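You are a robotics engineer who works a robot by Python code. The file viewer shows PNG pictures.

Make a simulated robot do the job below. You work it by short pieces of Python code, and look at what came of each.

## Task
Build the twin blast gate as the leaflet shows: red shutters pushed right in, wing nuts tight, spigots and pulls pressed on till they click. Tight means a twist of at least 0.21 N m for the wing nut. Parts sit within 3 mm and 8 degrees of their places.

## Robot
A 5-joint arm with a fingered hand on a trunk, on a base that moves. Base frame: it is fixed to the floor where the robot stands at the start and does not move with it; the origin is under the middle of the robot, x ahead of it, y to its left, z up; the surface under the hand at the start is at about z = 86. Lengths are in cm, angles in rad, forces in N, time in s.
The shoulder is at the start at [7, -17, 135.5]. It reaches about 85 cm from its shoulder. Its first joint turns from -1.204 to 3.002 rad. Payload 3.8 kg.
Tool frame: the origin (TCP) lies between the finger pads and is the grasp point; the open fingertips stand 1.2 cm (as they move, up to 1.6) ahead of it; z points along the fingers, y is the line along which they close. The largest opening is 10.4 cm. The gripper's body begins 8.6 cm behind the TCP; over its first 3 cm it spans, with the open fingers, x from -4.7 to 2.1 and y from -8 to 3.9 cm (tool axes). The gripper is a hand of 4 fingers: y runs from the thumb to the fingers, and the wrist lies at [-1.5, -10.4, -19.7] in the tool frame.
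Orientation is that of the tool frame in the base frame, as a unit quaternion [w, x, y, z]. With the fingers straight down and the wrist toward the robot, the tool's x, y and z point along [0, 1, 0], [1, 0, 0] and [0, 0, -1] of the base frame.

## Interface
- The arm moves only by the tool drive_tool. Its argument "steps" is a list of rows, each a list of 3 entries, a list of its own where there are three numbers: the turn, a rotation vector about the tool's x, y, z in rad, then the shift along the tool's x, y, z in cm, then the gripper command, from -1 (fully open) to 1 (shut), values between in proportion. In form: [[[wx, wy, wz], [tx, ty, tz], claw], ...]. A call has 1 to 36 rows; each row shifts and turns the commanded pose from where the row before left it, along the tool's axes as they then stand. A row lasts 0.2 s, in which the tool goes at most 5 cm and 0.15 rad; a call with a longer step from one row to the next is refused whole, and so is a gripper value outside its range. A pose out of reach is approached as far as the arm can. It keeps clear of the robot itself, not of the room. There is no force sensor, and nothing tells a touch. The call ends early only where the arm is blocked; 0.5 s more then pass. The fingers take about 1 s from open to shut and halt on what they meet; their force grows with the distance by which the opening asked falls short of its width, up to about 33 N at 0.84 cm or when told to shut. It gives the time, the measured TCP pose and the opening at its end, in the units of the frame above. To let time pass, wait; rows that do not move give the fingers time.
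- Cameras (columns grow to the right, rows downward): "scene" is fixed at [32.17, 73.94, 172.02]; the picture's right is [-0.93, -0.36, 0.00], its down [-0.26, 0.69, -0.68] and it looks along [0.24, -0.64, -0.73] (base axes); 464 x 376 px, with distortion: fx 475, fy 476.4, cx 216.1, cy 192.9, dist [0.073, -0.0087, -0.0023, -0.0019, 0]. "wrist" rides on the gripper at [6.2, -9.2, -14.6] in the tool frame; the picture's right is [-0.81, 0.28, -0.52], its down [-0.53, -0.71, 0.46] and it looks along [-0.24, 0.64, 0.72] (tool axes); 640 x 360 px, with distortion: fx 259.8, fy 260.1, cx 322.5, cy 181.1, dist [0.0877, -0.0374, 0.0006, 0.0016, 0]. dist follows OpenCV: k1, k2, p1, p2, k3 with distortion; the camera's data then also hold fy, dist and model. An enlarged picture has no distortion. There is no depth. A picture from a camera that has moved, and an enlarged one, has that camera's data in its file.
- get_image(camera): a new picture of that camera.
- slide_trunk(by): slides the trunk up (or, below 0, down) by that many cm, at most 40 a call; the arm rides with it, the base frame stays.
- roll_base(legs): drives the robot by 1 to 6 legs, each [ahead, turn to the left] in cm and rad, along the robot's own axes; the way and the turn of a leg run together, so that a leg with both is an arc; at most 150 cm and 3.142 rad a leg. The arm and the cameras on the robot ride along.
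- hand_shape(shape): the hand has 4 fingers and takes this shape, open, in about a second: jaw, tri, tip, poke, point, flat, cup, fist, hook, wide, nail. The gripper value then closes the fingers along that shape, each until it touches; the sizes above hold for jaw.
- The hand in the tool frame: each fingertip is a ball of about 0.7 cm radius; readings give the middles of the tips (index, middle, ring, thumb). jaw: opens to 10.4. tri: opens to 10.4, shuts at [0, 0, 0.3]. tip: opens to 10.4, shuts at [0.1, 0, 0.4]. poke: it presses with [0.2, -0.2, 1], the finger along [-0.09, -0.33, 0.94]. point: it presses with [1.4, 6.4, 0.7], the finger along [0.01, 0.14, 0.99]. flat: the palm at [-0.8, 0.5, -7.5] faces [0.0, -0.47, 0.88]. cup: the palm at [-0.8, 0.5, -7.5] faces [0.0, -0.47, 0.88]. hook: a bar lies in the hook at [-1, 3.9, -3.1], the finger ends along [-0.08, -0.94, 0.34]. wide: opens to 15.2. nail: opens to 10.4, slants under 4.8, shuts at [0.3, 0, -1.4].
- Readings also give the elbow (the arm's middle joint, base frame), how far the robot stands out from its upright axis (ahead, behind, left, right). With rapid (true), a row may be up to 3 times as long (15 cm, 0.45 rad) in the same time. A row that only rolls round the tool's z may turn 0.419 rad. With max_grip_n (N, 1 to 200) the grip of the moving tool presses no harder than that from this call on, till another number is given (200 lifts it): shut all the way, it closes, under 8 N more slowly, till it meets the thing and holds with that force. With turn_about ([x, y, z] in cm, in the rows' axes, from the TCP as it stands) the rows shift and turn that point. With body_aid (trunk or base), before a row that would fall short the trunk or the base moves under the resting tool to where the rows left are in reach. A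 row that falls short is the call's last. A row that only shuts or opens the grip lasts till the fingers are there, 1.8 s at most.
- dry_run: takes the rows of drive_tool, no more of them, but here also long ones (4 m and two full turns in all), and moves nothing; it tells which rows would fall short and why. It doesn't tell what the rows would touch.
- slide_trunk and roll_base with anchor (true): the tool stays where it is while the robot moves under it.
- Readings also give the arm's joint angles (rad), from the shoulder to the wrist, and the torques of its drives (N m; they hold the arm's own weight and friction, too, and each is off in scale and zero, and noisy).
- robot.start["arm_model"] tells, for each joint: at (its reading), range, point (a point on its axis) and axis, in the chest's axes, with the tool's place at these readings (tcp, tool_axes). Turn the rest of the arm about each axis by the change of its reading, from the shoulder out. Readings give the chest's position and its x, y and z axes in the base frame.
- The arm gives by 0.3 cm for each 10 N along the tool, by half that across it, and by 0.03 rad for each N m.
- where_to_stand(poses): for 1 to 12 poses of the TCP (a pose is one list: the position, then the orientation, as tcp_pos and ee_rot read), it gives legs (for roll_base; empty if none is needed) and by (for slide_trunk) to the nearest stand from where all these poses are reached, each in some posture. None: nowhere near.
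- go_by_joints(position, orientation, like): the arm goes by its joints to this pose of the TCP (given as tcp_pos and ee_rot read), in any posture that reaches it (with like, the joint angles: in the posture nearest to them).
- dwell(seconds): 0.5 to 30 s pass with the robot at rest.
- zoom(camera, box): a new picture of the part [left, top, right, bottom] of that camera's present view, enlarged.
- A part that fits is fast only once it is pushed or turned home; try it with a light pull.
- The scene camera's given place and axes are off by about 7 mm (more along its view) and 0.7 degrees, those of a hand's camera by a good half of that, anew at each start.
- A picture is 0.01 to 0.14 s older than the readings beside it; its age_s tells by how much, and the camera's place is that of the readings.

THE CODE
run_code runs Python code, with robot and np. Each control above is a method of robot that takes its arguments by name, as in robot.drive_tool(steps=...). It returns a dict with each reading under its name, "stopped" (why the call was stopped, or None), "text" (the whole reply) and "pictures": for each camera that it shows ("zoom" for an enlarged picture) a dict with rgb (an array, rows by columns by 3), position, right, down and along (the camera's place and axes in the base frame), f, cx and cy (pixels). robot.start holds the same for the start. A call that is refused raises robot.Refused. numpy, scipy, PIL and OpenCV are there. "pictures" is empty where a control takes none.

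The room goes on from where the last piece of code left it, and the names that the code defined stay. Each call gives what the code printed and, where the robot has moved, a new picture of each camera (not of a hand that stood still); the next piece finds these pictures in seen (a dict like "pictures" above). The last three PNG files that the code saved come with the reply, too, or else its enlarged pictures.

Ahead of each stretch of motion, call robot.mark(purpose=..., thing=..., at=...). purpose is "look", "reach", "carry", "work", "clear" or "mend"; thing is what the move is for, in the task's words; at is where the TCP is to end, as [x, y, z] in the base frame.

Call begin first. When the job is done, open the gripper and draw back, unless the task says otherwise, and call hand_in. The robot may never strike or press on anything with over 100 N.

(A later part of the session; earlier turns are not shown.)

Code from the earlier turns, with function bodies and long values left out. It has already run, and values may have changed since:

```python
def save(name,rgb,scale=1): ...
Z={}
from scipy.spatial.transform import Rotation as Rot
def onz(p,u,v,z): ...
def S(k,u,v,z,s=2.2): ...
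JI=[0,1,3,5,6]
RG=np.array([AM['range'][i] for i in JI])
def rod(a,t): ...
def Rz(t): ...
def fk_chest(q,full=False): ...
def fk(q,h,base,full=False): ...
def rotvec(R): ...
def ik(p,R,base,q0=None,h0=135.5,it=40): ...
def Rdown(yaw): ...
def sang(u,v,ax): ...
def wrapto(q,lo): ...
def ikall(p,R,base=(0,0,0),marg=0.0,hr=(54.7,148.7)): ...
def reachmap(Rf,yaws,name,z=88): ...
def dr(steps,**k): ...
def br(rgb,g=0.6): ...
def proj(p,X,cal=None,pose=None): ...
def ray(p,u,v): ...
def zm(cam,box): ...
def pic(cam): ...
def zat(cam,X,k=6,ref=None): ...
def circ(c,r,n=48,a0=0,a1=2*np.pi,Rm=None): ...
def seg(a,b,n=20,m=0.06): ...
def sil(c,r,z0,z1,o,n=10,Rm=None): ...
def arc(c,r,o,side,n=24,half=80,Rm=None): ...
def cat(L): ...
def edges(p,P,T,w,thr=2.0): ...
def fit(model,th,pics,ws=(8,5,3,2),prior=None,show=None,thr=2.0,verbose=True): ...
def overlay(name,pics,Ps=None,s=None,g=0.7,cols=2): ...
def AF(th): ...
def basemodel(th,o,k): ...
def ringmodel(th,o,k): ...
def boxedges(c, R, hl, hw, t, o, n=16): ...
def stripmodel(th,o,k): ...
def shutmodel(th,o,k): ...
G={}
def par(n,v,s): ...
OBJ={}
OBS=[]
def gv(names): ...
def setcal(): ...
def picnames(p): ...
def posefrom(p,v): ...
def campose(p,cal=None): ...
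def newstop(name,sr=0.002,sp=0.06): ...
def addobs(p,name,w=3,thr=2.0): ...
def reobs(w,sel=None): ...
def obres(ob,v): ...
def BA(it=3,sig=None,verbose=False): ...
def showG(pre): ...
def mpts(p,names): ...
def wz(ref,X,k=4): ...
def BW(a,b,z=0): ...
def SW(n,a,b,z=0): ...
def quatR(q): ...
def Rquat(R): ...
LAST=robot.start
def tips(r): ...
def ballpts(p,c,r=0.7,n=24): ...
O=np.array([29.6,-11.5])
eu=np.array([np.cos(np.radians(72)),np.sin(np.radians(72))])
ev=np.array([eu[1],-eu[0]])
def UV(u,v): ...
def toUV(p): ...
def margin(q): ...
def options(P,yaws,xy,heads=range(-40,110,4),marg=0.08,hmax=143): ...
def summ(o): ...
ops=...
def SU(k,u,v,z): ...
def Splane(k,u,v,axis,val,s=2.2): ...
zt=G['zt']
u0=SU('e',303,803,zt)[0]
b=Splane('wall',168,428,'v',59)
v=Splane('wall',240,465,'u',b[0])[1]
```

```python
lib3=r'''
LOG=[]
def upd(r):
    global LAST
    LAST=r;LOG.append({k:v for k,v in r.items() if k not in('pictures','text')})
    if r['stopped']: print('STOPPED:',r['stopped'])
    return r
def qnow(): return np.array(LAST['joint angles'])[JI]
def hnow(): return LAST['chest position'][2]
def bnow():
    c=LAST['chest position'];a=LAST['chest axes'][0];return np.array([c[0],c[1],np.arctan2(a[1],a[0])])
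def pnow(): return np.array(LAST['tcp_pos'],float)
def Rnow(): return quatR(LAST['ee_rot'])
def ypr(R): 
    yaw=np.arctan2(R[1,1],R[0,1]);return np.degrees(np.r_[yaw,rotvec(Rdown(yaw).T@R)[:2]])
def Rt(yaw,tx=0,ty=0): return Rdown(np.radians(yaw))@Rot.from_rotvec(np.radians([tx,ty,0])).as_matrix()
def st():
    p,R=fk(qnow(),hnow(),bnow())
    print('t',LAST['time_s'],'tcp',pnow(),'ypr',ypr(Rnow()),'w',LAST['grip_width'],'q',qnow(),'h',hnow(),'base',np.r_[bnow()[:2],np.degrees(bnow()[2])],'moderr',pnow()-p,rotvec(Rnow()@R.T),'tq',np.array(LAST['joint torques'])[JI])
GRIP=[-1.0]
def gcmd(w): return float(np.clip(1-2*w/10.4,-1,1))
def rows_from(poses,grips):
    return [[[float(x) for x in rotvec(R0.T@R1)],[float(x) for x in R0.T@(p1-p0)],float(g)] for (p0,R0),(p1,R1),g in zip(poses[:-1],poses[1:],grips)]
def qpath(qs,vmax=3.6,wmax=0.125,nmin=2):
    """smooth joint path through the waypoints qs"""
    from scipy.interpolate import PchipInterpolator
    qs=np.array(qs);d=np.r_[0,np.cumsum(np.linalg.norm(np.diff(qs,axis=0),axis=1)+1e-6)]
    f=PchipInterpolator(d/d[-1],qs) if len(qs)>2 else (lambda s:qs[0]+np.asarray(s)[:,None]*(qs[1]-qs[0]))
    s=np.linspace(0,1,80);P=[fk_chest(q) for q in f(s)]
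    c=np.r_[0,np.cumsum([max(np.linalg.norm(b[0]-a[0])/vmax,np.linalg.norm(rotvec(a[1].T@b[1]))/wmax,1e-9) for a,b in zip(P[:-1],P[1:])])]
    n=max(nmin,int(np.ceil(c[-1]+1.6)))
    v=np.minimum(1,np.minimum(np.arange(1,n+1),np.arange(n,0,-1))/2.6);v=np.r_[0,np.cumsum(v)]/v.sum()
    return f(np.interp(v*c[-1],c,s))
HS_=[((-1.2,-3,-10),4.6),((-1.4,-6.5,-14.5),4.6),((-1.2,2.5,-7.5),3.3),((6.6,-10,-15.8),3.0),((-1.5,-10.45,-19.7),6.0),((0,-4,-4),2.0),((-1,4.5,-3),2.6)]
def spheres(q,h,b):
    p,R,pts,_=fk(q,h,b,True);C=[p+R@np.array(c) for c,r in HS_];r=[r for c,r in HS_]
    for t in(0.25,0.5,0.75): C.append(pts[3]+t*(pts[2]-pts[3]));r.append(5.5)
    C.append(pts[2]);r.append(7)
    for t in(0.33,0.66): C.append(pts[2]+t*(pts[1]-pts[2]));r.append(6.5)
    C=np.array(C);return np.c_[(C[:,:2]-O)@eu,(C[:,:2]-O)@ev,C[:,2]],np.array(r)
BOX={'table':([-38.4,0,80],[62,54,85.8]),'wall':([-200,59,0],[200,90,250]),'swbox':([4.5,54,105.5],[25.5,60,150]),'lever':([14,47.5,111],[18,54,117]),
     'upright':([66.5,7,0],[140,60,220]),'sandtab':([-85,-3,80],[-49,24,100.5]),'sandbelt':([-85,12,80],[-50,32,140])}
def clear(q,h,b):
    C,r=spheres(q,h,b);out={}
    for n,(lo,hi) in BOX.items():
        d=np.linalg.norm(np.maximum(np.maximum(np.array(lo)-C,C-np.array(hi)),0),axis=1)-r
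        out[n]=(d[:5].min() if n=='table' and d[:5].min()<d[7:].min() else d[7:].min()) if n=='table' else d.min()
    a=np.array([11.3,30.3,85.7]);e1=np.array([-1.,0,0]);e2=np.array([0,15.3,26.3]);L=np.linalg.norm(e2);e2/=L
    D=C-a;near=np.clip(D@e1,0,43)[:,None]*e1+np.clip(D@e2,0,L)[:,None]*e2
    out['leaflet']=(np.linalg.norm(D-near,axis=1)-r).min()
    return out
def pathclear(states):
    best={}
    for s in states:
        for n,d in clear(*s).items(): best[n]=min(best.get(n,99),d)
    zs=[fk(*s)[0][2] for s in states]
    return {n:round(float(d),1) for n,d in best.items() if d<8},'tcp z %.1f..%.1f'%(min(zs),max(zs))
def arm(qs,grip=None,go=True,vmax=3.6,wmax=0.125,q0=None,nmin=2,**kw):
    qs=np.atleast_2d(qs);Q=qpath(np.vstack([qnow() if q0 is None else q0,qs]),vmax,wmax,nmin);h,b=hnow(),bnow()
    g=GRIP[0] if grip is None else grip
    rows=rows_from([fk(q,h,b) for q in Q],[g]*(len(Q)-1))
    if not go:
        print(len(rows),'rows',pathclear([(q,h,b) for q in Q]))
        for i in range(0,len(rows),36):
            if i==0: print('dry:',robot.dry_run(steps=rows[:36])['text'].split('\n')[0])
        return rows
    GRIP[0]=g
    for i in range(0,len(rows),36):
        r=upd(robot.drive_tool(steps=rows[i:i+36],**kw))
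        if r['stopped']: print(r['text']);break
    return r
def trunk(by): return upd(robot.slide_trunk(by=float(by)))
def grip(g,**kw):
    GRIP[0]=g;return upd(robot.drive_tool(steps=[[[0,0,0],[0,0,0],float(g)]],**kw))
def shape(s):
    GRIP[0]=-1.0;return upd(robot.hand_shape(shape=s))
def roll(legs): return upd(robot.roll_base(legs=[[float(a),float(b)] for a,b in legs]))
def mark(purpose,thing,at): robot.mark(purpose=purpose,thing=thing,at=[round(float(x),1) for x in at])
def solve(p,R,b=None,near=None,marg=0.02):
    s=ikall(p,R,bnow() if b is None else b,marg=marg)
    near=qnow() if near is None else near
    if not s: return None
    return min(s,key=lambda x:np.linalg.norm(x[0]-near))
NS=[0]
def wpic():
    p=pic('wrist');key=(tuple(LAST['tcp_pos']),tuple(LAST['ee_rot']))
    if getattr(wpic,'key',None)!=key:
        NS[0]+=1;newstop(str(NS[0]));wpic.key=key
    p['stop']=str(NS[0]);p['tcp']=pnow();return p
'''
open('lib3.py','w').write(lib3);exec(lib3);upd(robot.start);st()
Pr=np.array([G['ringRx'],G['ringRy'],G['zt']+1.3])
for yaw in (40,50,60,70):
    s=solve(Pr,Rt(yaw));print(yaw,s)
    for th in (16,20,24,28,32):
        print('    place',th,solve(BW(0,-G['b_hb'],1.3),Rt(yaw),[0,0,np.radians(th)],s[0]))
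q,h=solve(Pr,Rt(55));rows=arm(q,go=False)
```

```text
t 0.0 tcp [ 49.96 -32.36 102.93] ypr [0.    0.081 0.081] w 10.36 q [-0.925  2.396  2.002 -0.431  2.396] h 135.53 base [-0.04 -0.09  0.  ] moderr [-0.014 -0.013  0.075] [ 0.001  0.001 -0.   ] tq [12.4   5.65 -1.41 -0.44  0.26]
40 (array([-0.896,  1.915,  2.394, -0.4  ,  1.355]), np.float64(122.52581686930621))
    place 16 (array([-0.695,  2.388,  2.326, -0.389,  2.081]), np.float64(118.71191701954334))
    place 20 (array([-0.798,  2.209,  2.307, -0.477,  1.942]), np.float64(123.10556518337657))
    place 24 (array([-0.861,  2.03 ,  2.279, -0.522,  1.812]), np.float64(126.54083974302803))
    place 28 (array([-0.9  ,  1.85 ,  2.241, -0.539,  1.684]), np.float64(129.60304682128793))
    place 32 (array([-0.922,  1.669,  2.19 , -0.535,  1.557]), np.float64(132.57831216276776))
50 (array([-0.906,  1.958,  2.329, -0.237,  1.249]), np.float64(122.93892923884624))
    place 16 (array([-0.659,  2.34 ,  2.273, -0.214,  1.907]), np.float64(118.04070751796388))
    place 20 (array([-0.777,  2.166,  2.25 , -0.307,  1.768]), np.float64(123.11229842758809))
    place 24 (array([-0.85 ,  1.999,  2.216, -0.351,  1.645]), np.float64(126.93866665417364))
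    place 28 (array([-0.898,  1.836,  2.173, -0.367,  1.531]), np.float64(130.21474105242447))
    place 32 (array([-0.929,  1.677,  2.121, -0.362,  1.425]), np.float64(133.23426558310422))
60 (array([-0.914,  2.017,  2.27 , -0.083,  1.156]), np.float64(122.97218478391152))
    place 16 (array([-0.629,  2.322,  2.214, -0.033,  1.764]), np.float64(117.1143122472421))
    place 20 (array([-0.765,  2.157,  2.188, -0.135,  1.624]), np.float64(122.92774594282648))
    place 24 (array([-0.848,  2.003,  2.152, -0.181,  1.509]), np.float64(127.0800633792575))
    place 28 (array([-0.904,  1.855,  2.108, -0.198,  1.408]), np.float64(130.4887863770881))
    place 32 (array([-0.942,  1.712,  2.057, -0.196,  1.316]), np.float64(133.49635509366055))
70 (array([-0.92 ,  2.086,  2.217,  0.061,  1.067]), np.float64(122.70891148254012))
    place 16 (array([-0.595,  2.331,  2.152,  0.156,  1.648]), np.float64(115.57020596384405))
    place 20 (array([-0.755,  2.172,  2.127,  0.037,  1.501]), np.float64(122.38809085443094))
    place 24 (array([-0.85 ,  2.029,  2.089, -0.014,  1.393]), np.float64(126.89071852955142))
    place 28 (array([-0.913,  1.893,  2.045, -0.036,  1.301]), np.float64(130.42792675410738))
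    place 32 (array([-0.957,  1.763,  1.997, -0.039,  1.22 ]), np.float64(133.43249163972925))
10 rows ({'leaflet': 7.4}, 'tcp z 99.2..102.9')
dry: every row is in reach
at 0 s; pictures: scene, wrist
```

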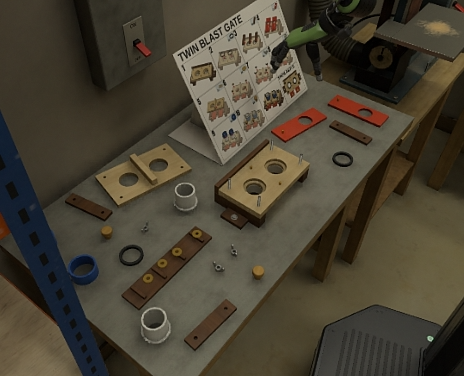

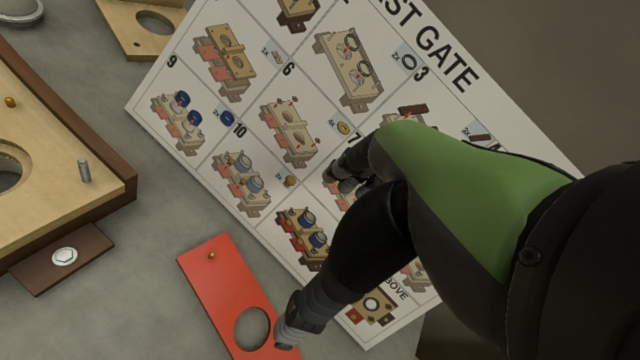

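```python
mark('reach','seal ring',Pr)
shape('tri');print(LAST['fingertips'])
q,h=solve(Pr,Rt(50));arm(q,grip=gcmd(7.4));st();print(q,h,LAST['fingertips'],LAST['stands out'])
```

```text
[[0.8, 5.71, 0.3], [-0.83, 5.85, 0.46], [-2.46, -0.73, -5.09], [-0.07, -5.92, 0.22]]
t 3.2 tcp [ 33.23 -23.24  99.59] ypr [50.014 -0.108  0.039] w 7.32 q [-0.906  1.955  2.33  -0.237  1.248] h 135.53 base [-0.06 -0.11  0.  ] moderr [0.048 0.183 0.042] [ 0.    -0.     0.001] tq [7.95 6.98 1.33 0.26 0.25]
[-0.906  1.958  2.328 -0.236  1.25 ] 122.93167145351535 [[0.96, 4.32, 0.43], [-0.82, 4.33, 0.42], [-2.45, -0.72, -5.52], [-0.03, -4.51, 0.28]] [39.2, 27.2, 30.9, 56.4]
at 3 s; pictures: scene, wrist
```

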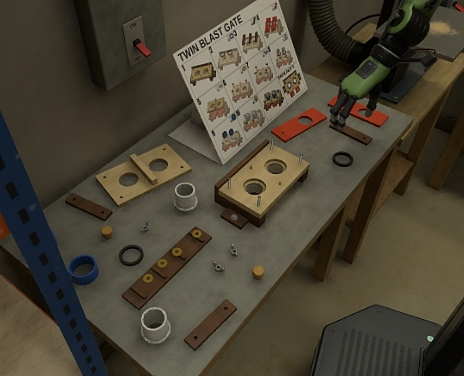

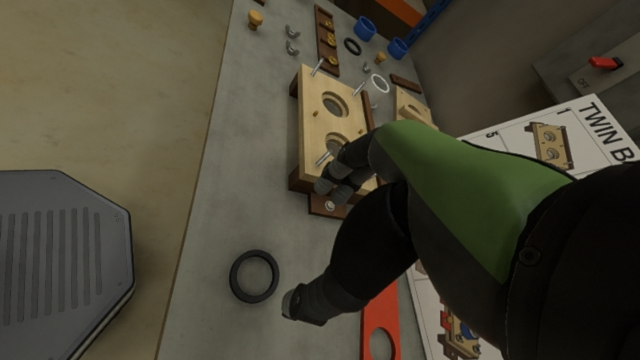

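```python
W1=wpic()
pp=[wz(W1,[G['ringRx'],G['ringRy'],86],4),wz(W1,BW(0,2),3),wz(W1,[G['ringLx'],G['ringLy'],86],4),wz(W1,SW('shutA',2,0),3)]
overlay('a.png',pp,[mpts(p,['base','ringR','ringL','shutA']) for p in pp])
z8=zm('scene',[255,15,332,78]);save('b.png',br(z8['rgb']),2.4)
```

```text
at 3 s; pictures: a.png, b.png
```

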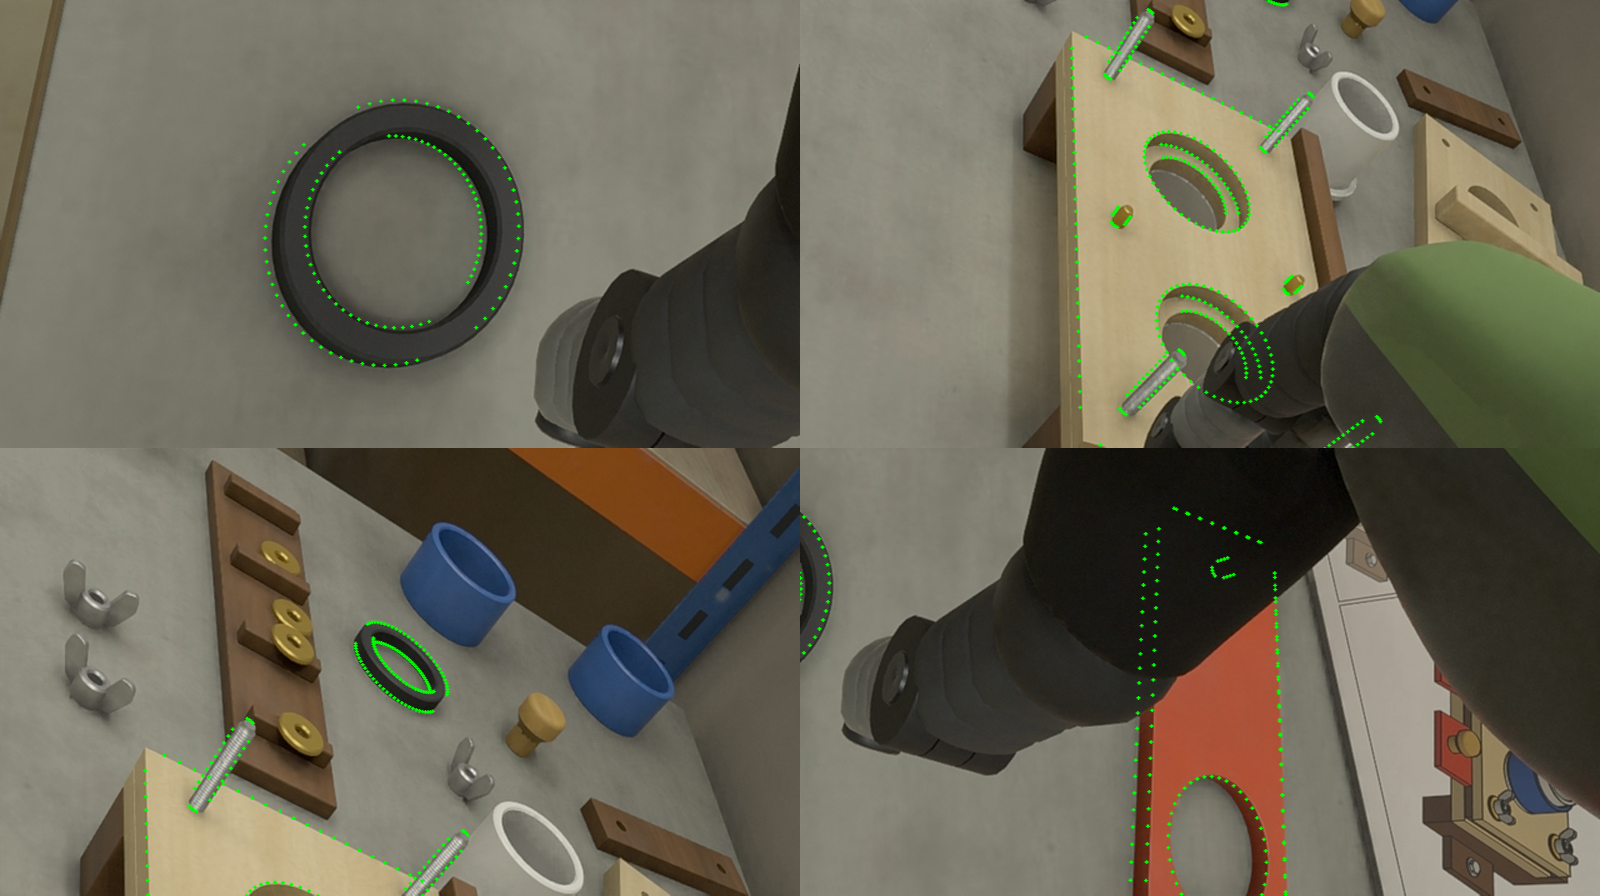

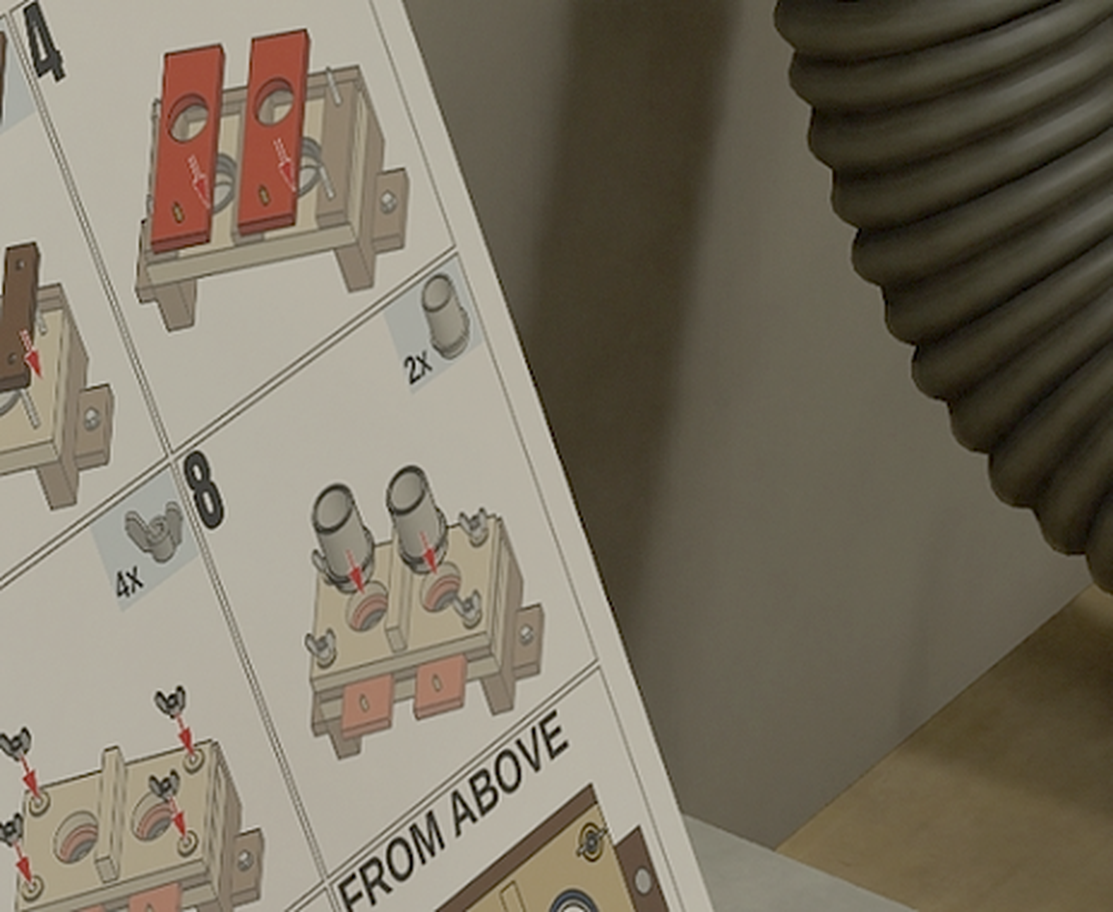

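```python
def refine(pairs,ws=(7,5,3,2),verbose=True):
    new=[]
    for p,n in pairs:
        k=len(OBS);addobs(p,n,ws[0]);new+=OBS[k:]
    ids={id(o) for o in new}
    for w in ws[1:]:
        BA(2);reobs(w,lambda o:id(o) in ids)
    BA(2)
    if verbose: print([(o['name'],int(o['ok'].sum()),round(float(o['med']),2),round(float(o['inl']),2)) for o in new])
refine([(pp[0],'ringR'),(pp[1],'base'),(pp[2],'ringL'),(pp[3],'shutA')])
showG(['c','zt','bx','by','bz','ba','b_sa','ringR']);print(gv(['st1_%d'%i for i in range(6)]),gv(['st0_%d'%i for i in range(6)]))
T=tips(LAST);SC=pic('scene')
ps=[zat('scene',T[3]+[0,0,3],6,SC),zat('scene',T[0]+[0,0,3],6,SC),wz(W1,T[3],4),wz(W1,T[0],4)]
overlay('a.png',ps,[np.vstack([ballpts(p,c) for c in T]) for p in ps],g=0.5)
```

```text
[('ringR', 120, 0.13, 1.0), ('base', 296, 0.18, 0.97), ('ringL', 120, 0.29, 1.0), ('shutA', 90, 0.18, 1.0)]
cs0=-0.0014(0.0006) cw0=-0.0012(0.0022) cs1=-0.0005(0.0021) cw1=0.0065(0.0022) cs2=-0.0013(0.0023) cw2=0.0035(0.0025) cs3=0.5314(0.3590) cw3=0.0641(0.1427) cs4=0.1812(0.2456) cw4=-0.3830(0.1521) cs5=0.2585(0.5943) cw5=0.0050(0.1930) zt=85.6395(0.2396) bx=49.4177(0.1531) by=-5.6718(0.1940) bz=90.6290(0.2322) ba=-0.3132(0.0031) b_sa=4.2145(0.0191) ringRx=33.3649(0.1110) ringRy=-23.4165(0.1228)
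[-0.001 -0.    -0.002 -0.009  0.002  0.013] [ 0.    -0.     0.001  0.022  0.    -0.001]
at 3 s; pictures: a.png
```

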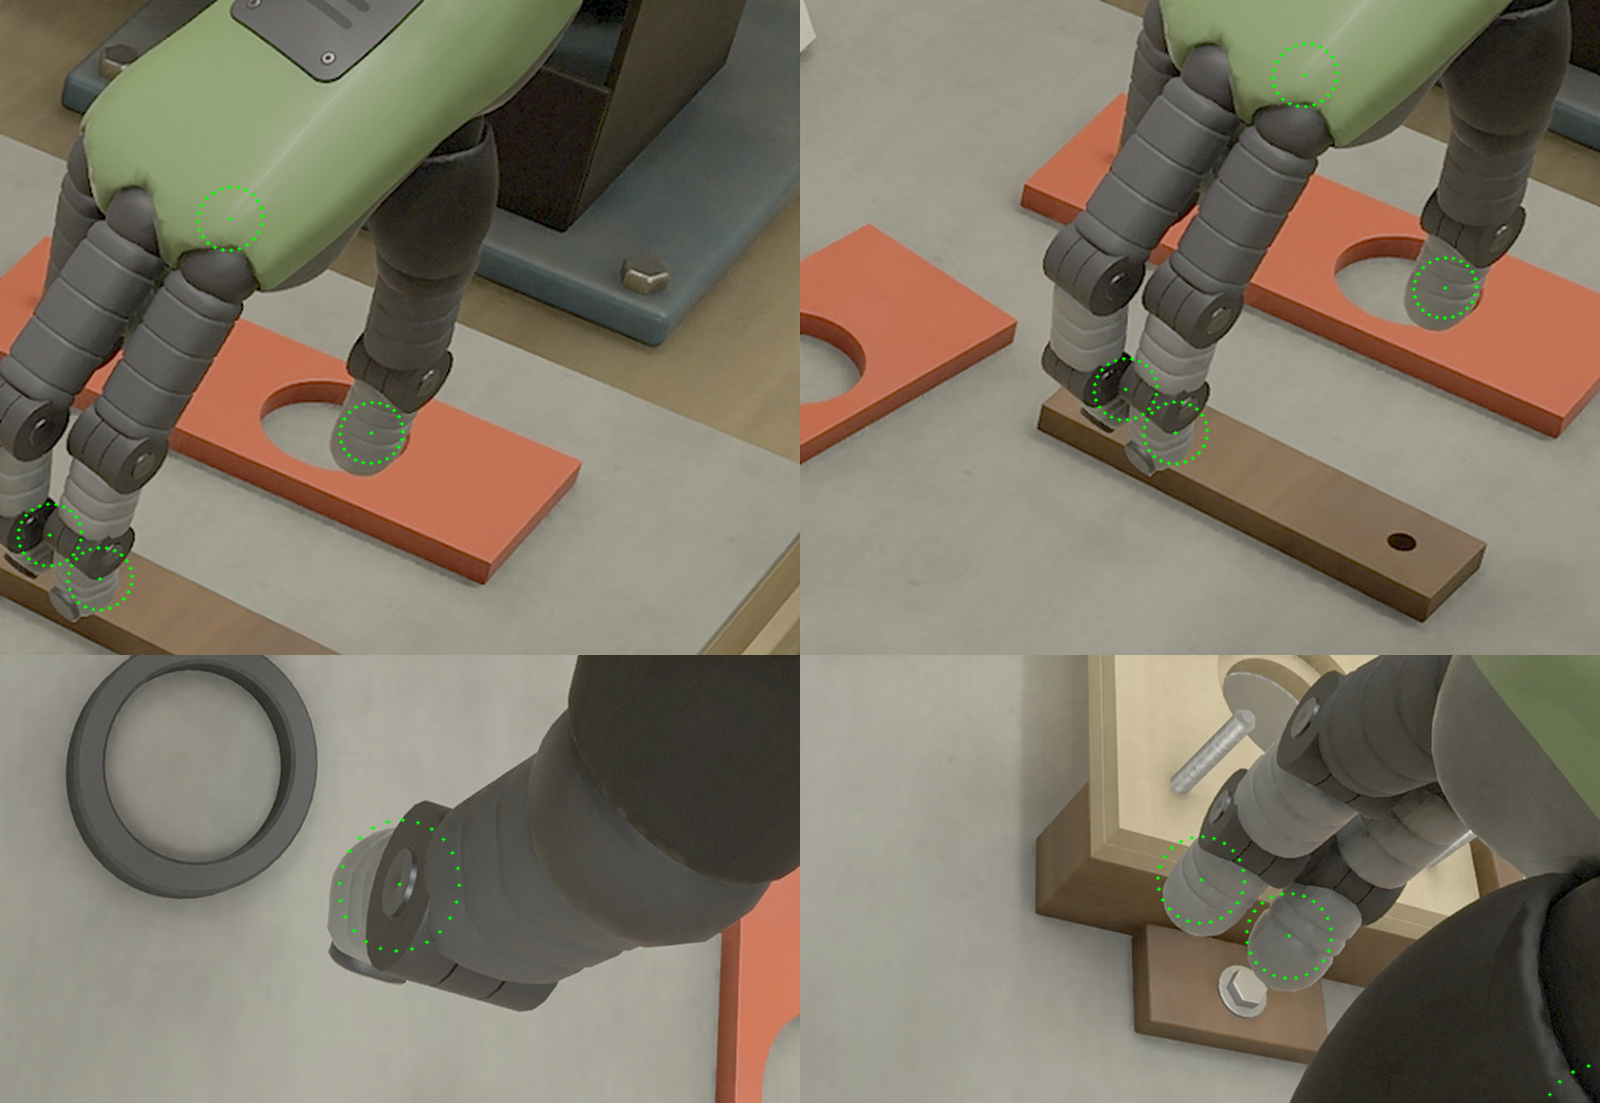

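```python
trunk(87.3-pnow()[2]);st();print(LAST['fingertips'])
W2=wpic();SC=pic('scene');T=tips(LAST)
Xr=[G['ringRx'],G['ringRy'],86]
ps=[wz(W2,Xr,2.5),zat('scene',Xr,6,SC),wz(W2,BW(0,-6),2.5)]
overlay('a.png',ps,[np.vstack([ballpts(p,c) for c in T]+[mpts(p,['ringR','base'])]) for p in ps],g=0.5)
```

```text
t 5.2 tcp [ 33.32 -23.37  87.39] ypr [50.122 -0.215  0.078] w 7.32 q [-0.904  1.957  2.327 -0.23   1.246] h 123.28 base [-0.03  0.09  0.  ] moderr [ 0.02  -0.145  0.041] [ 0.001  0.001 -0.003] tq [7.04 6.18 1.29 0.31 0.2 ]
[[0.96, 4.32, 0.43], [-0.82, 4.33, 0.42], [-2.45, -0.72, -5.52], [-0.03, -4.51, 0.28]]
at 5 s; pictures: scene, wrist, a.png
```

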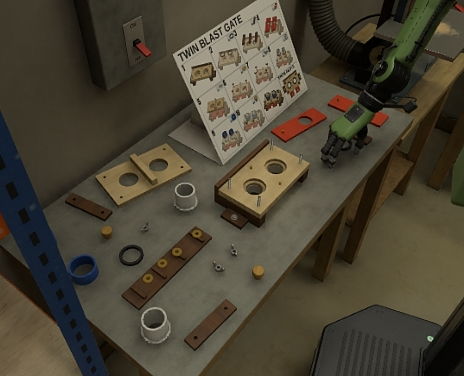

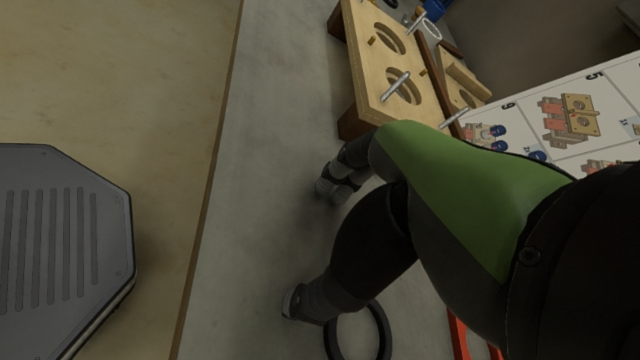

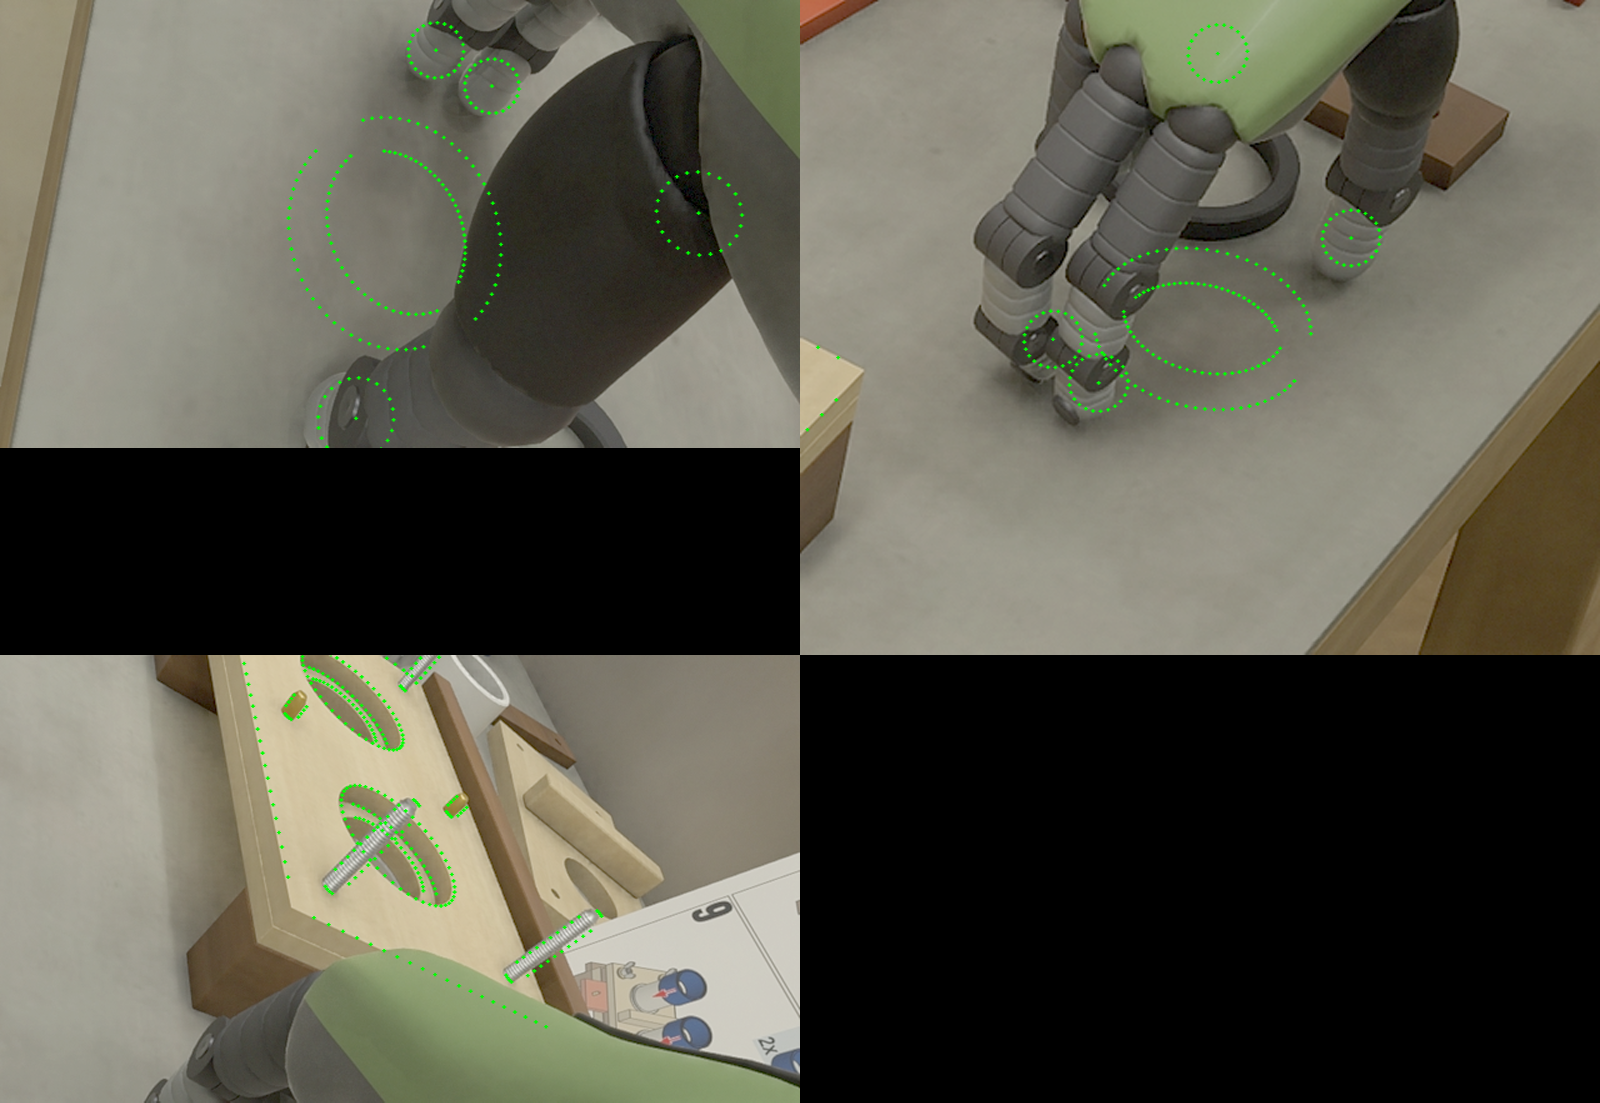

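```python
refine([(ps[2],'base')])
print(onz(W2,358,338,G['zt']+.7),onz(ps[1],(1210-800)/1.724,185/1.724,G['zt']+.7))
c=onz(W2,358,338,G['zt']+.7)
pr_=[wz(W2,c,3),zat('scene',c,6,SC)]
t=fit(ringmodel,[c[0],c[1],G['zt'],G['r_ro'],G['r_ri'],G['r_t']],pr_,ws=(14,10,6,3,2),prior=[1,1,.001,.001,.001,.001],show='a.png')
d=np.abs(SC['rgb'].astype(int)-robot.start['pictures']['scene']['rgb']).max(2)
save('b.png',np.hstack([br(SC['rgb']),np.dstack([np.clip(d*3,0,255).astype(np.uint8)]*3)]),1.7)
```

```text
[('base', 284, 0.21, 0.97)]
[ 34.351 -30.113  86.326] [ 34.129 -28.443  86.326]
fit [ 34.375 -30.454  85.626   2.622   2.01    0.741] n 59 med 0.89 inl 0.56
at 5 s; pictures: a.png, b.png
```

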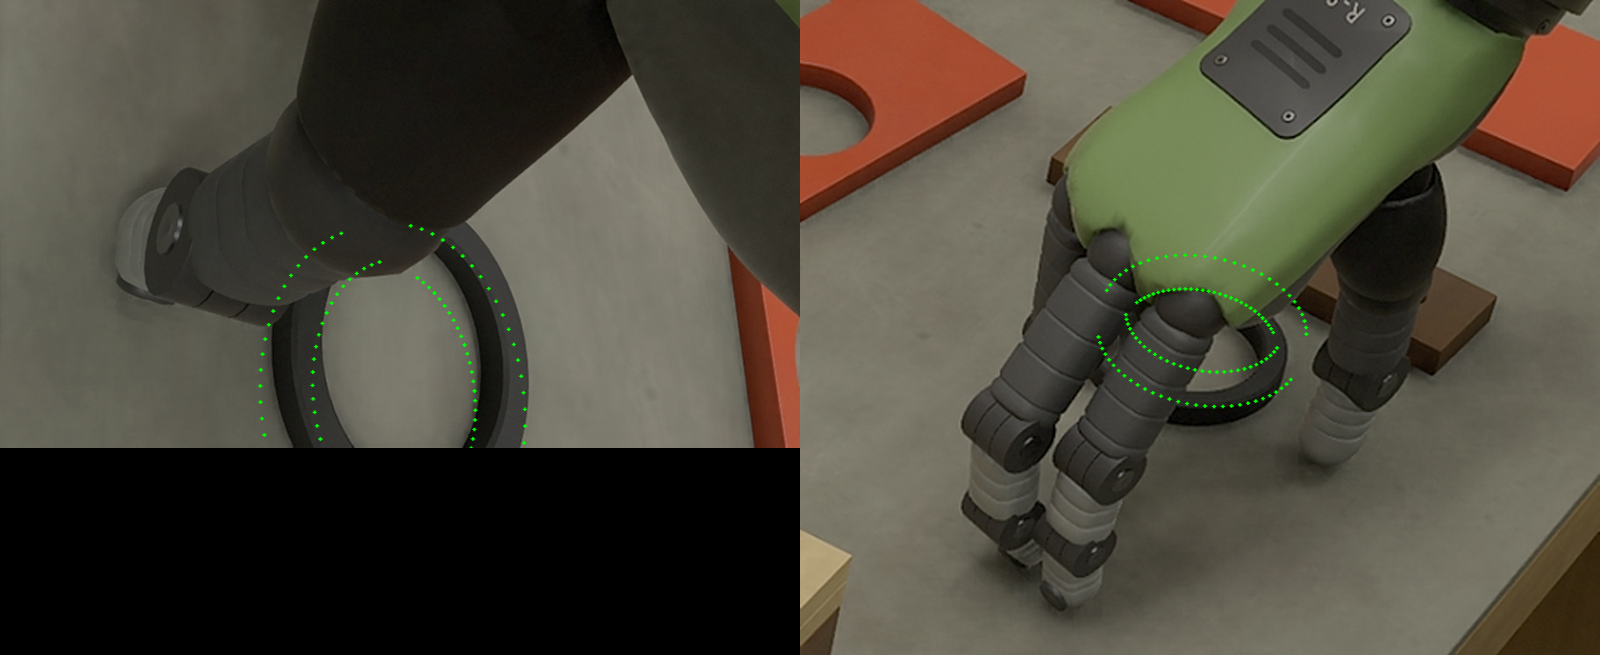

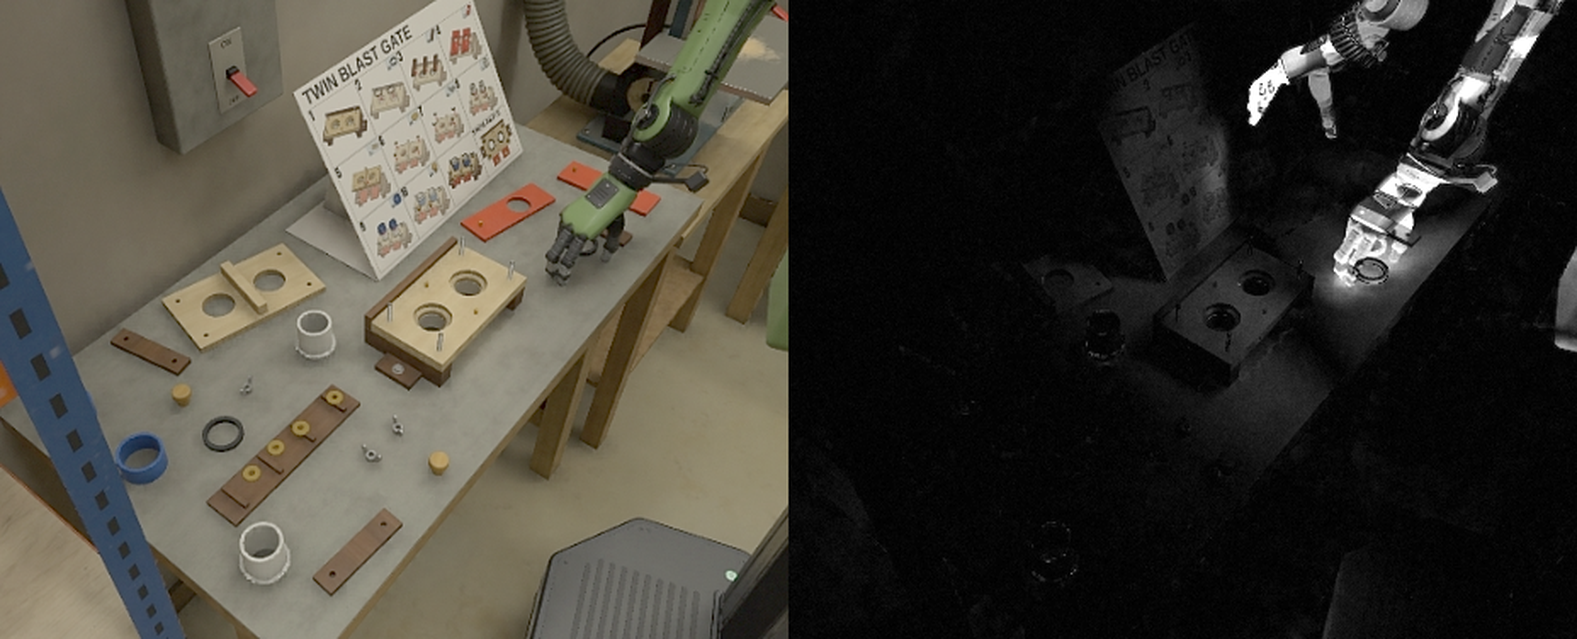

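```python
t=fit(ringmodel,[34.6,-29.4,G['zt'],G['r_ro'],G['r_ri'],G['r_t']],pr_,ws=(14,10,6,3,2),prior=[1,1,.001,.001,.001,.001])
overlay('a.png',pr_,[np.vstack([ringmodel(t,campose(p)[0],0)[0],mpts(p,['stripR'])]) for p in pr_])
for yaw in (0,5,10,15,20,25,30):
    P=np.r_[t[:2],87.0];R=Rt(yaw);thumb=P+R@[0,-4.3,0]
    l=Rz(G['stripRa']).T@(thumb-SW('stripR',0,0))
    print(yaw,solve(P,R),l)
```

```text
fit [ 34.696 -29.527  85.626   2.622   2.009   0.741] n 106 med 0.33 inl 0.7
0 (array([-0.925,  1.82 ,  2.42 , -0.849,  1.82 ]), np.float64(123.65342466211357)) [-4.677  3.797  1.374]
5 (array([-0.916,  1.774,  2.384, -0.759,  1.705]), np.float64(124.34460818678195)) [-4.528  3.452  1.374]
10 (array([-0.914,  1.747,  2.346, -0.669,  1.608]), np.float64(124.99867998965098)) [-4.35   3.122  1.374]
15 (array([-0.915,  1.736,  2.309, -0.579,  1.527]), np.float64(125.56575464762801)) [-4.144  2.809  1.374]
20 (array([-0.92 ,  1.736,  2.273, -0.492,  1.457]), np.float64(126.02620531949843)) [-3.911  2.515  1.374]
25 (array([-0.925,  1.746,  2.238, -0.406,  1.395]), np.float64(126.3771081283751)) [-3.653  2.243  1.374]
30 (array([-0.932,  1.762,  2.204, -0.322,  1.34 ]), np.float64(126.62385651883656)) [-3.372  1.994  1.374]
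at 5 s; pictures: a.png
```

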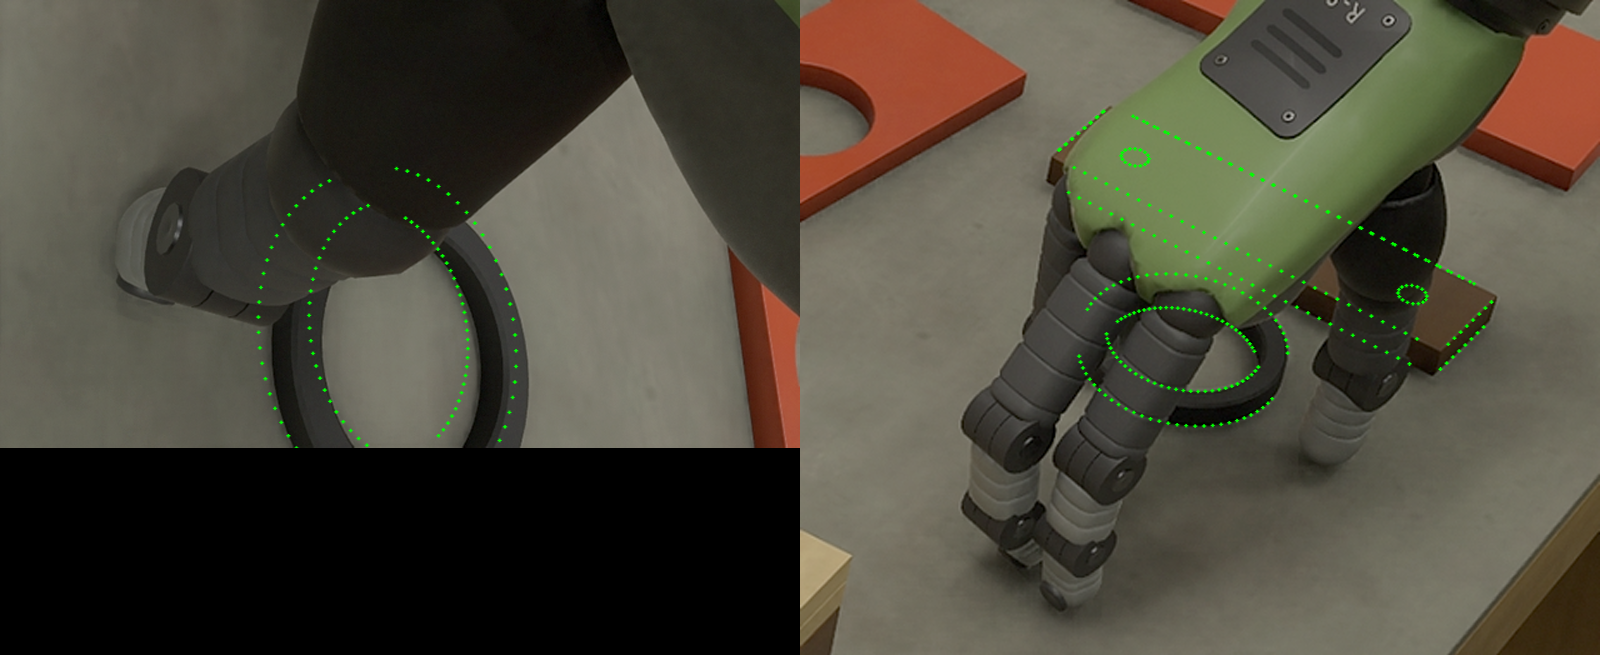

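```python
par('ringR2x',t[0],2);par('ringR2y',t[1],2);OBJ['ringR2']=(ringmodel,['ringR2x','ringR2y','zt','r_ro','r_ri','r_t'])
tw=fit(ringmodel,[34.7,-29.9,G['zt'],G['r_ro'],G['r_ri'],G['r_t']],pr_[:1],ws=(14,10,6,3,2),prior=[1,1,1,.001,.001,.001],show='a.png')
ts=fit(ringmodel,t,pr_[1:],ws=(4,3,2),prior=[1,1,.001,.001,.001,.001])
print(gv(['st2_%d'%i for i in range(6)]));showG(['c','zt'])
```

```text
fit [ 34.804 -29.989  85.605   2.622   2.01    0.741] n 61 med 0.17 inl 1.0
fit [ 34.695 -29.528  85.626   2.622   2.009   0.741] n 86 med 0.26 inl 0.79
[ 0.001 -0.001 -0.     0.012 -0.037  0.013]
cs0=-0.0014(0.0006) cw0=-0.0007(0.0020) cs1=-0.0004(0.0021) cw1=0.0069(0.0020) cs2=-0.0013(0.0022) cw2=0.0039(0.0024) cs3=0.5046(0.3496) cw3=0.0528(0.1401) cs4=0.2174(0.2240) cw4=-0.3697(0.1435) cs5=0.0938(0.5004) cw5=-0.0476(0.1866) zt=85.6258(0.2314)
at 5 s; pictures: a.png
```

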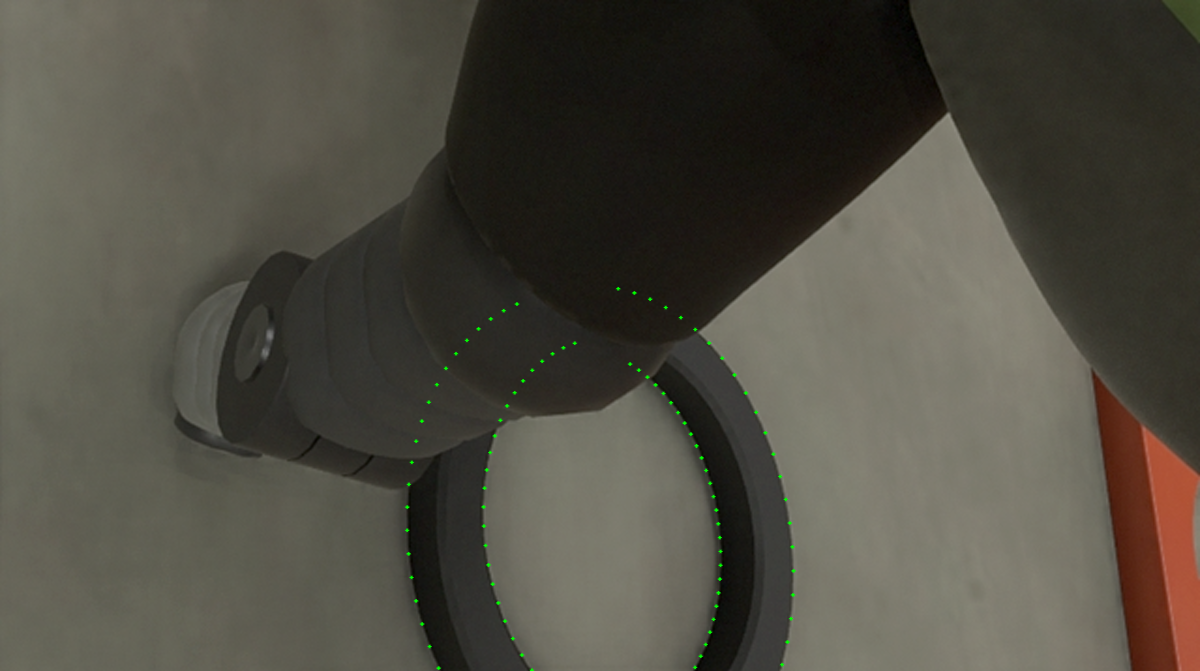

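```python
print([p['age_s'] for p in pr_])
upd(robot.dwell(seconds=0.6));st()
W2=wpic();SC=pic('scene');c=np.array([34.8,-30,86.3])
pr_=[wz(W2,c,3),zat('scene',c,6,SC)]
overlay('a.png',pr_,[ringmodel(tw,campose(p)[0],0)[0] for p in pr_])
```

```text
[0.028, 0.114]
t 5.8 tcp [ 33.33 -23.4   87.35] ypr [50.122 -0.108  0.039] w 7.32 q [-0.906  1.957  2.327 -0.23   1.246] h 123.27 base [0.   0.08 0.  ] moderr [ 0.072 -0.165  0.063] [-0.001 -0.001 -0.003] tq [7.13 6.27 1.61 0.25 0.25]
at 6 s; pictures: scene, wrist, a.png
```

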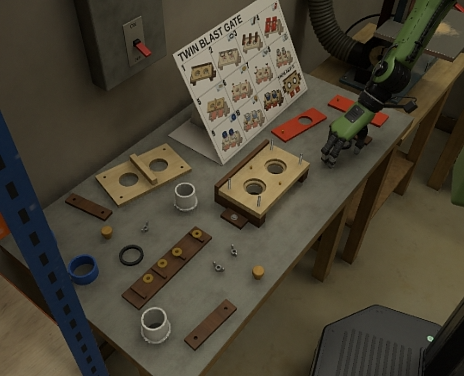

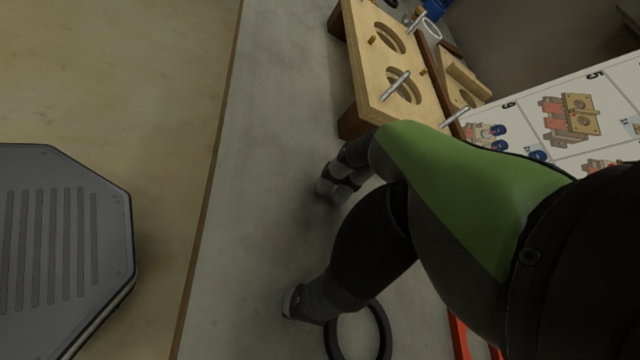

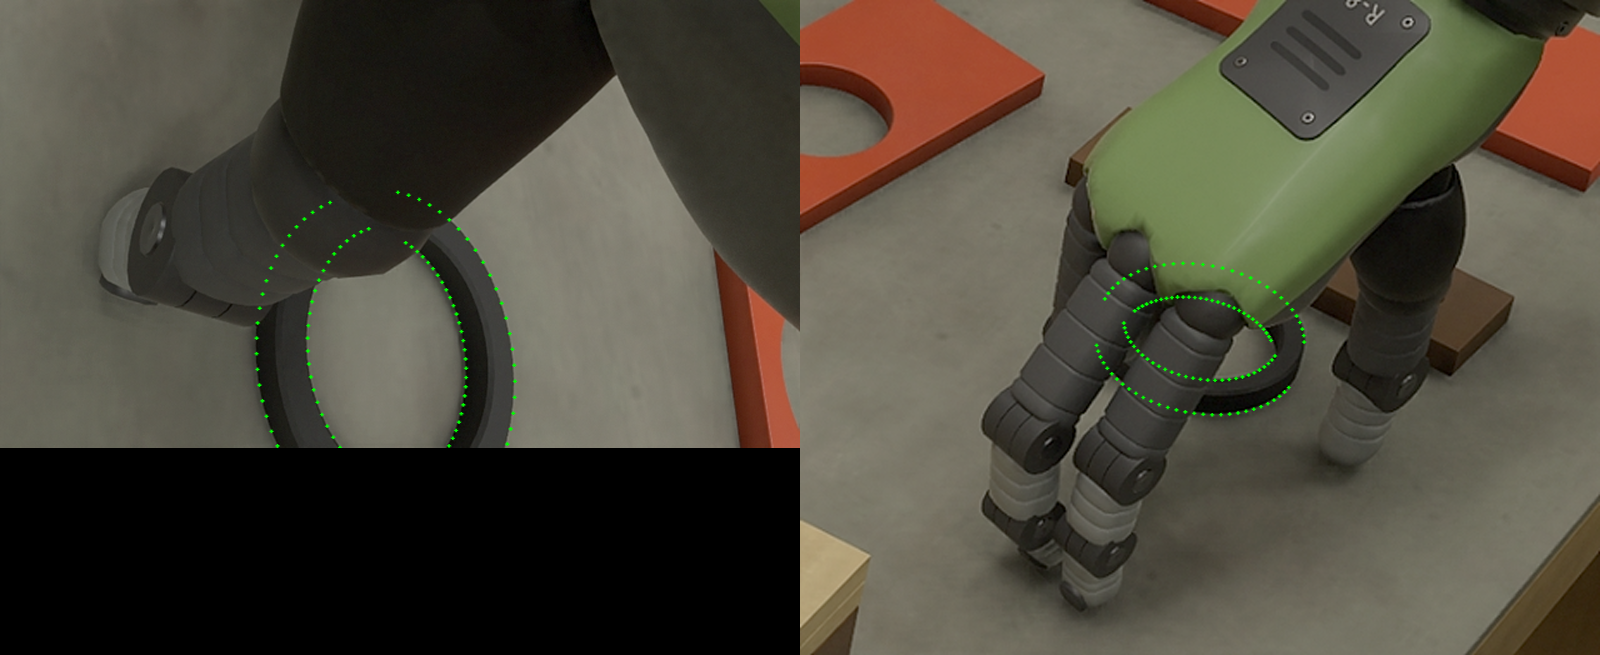

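```python
G['ringR2x'],G['ringR2y']=tw[:2];refine([(pr_[0],'ringR2'),(pr_[1],'ringR2')],ws=(4,3,2))
Pr=np.array([G['ringR2x'],G['ringR2y'],87.1]);print(Pr,G['zt'])
q,h=solve(Pr-[0.06,-0.05,0.05],Rt(8));print(q,h)
mark('mend','seal ring',Pr)
trunk(h+2.2-hnow());arm(q);st()
W3=wpic();SC=pic('scene')
pr_=[wz(W3,Pr,3),zat('scene',Pr,6,SC)];T=tips(LAST)
overlay('a.png',pr_,[np.vstack([ballpts(p,c) for c in T]+[mpts(p,['ringR2'])]) for p in pr_])
```

```text
[('ringR2', 62, 0.16, 0.98), ('ringR2', 70, 0.19, 0.89)]
[ 34.788 -29.99   87.1  ] 85.61617129615989
[-0.915  1.74   2.345 -0.689  1.629] 125.16855338777819
t 8.9 tcp [ 34.76 -30.15  89.29] ypr [ 7.456 -0.011  0.162] w 7.32 q [-0.915  1.735  2.347 -0.696  1.63 ] h 127.47 base [0. 0. 0.] moderr [ 0.077 -0.08  -0.063] [ 0.003  0.001 -0.002] tq [5.26 7.7  1.68 0.09 0.29]
at 9 s; pictures: scene, wrist, a.png
```

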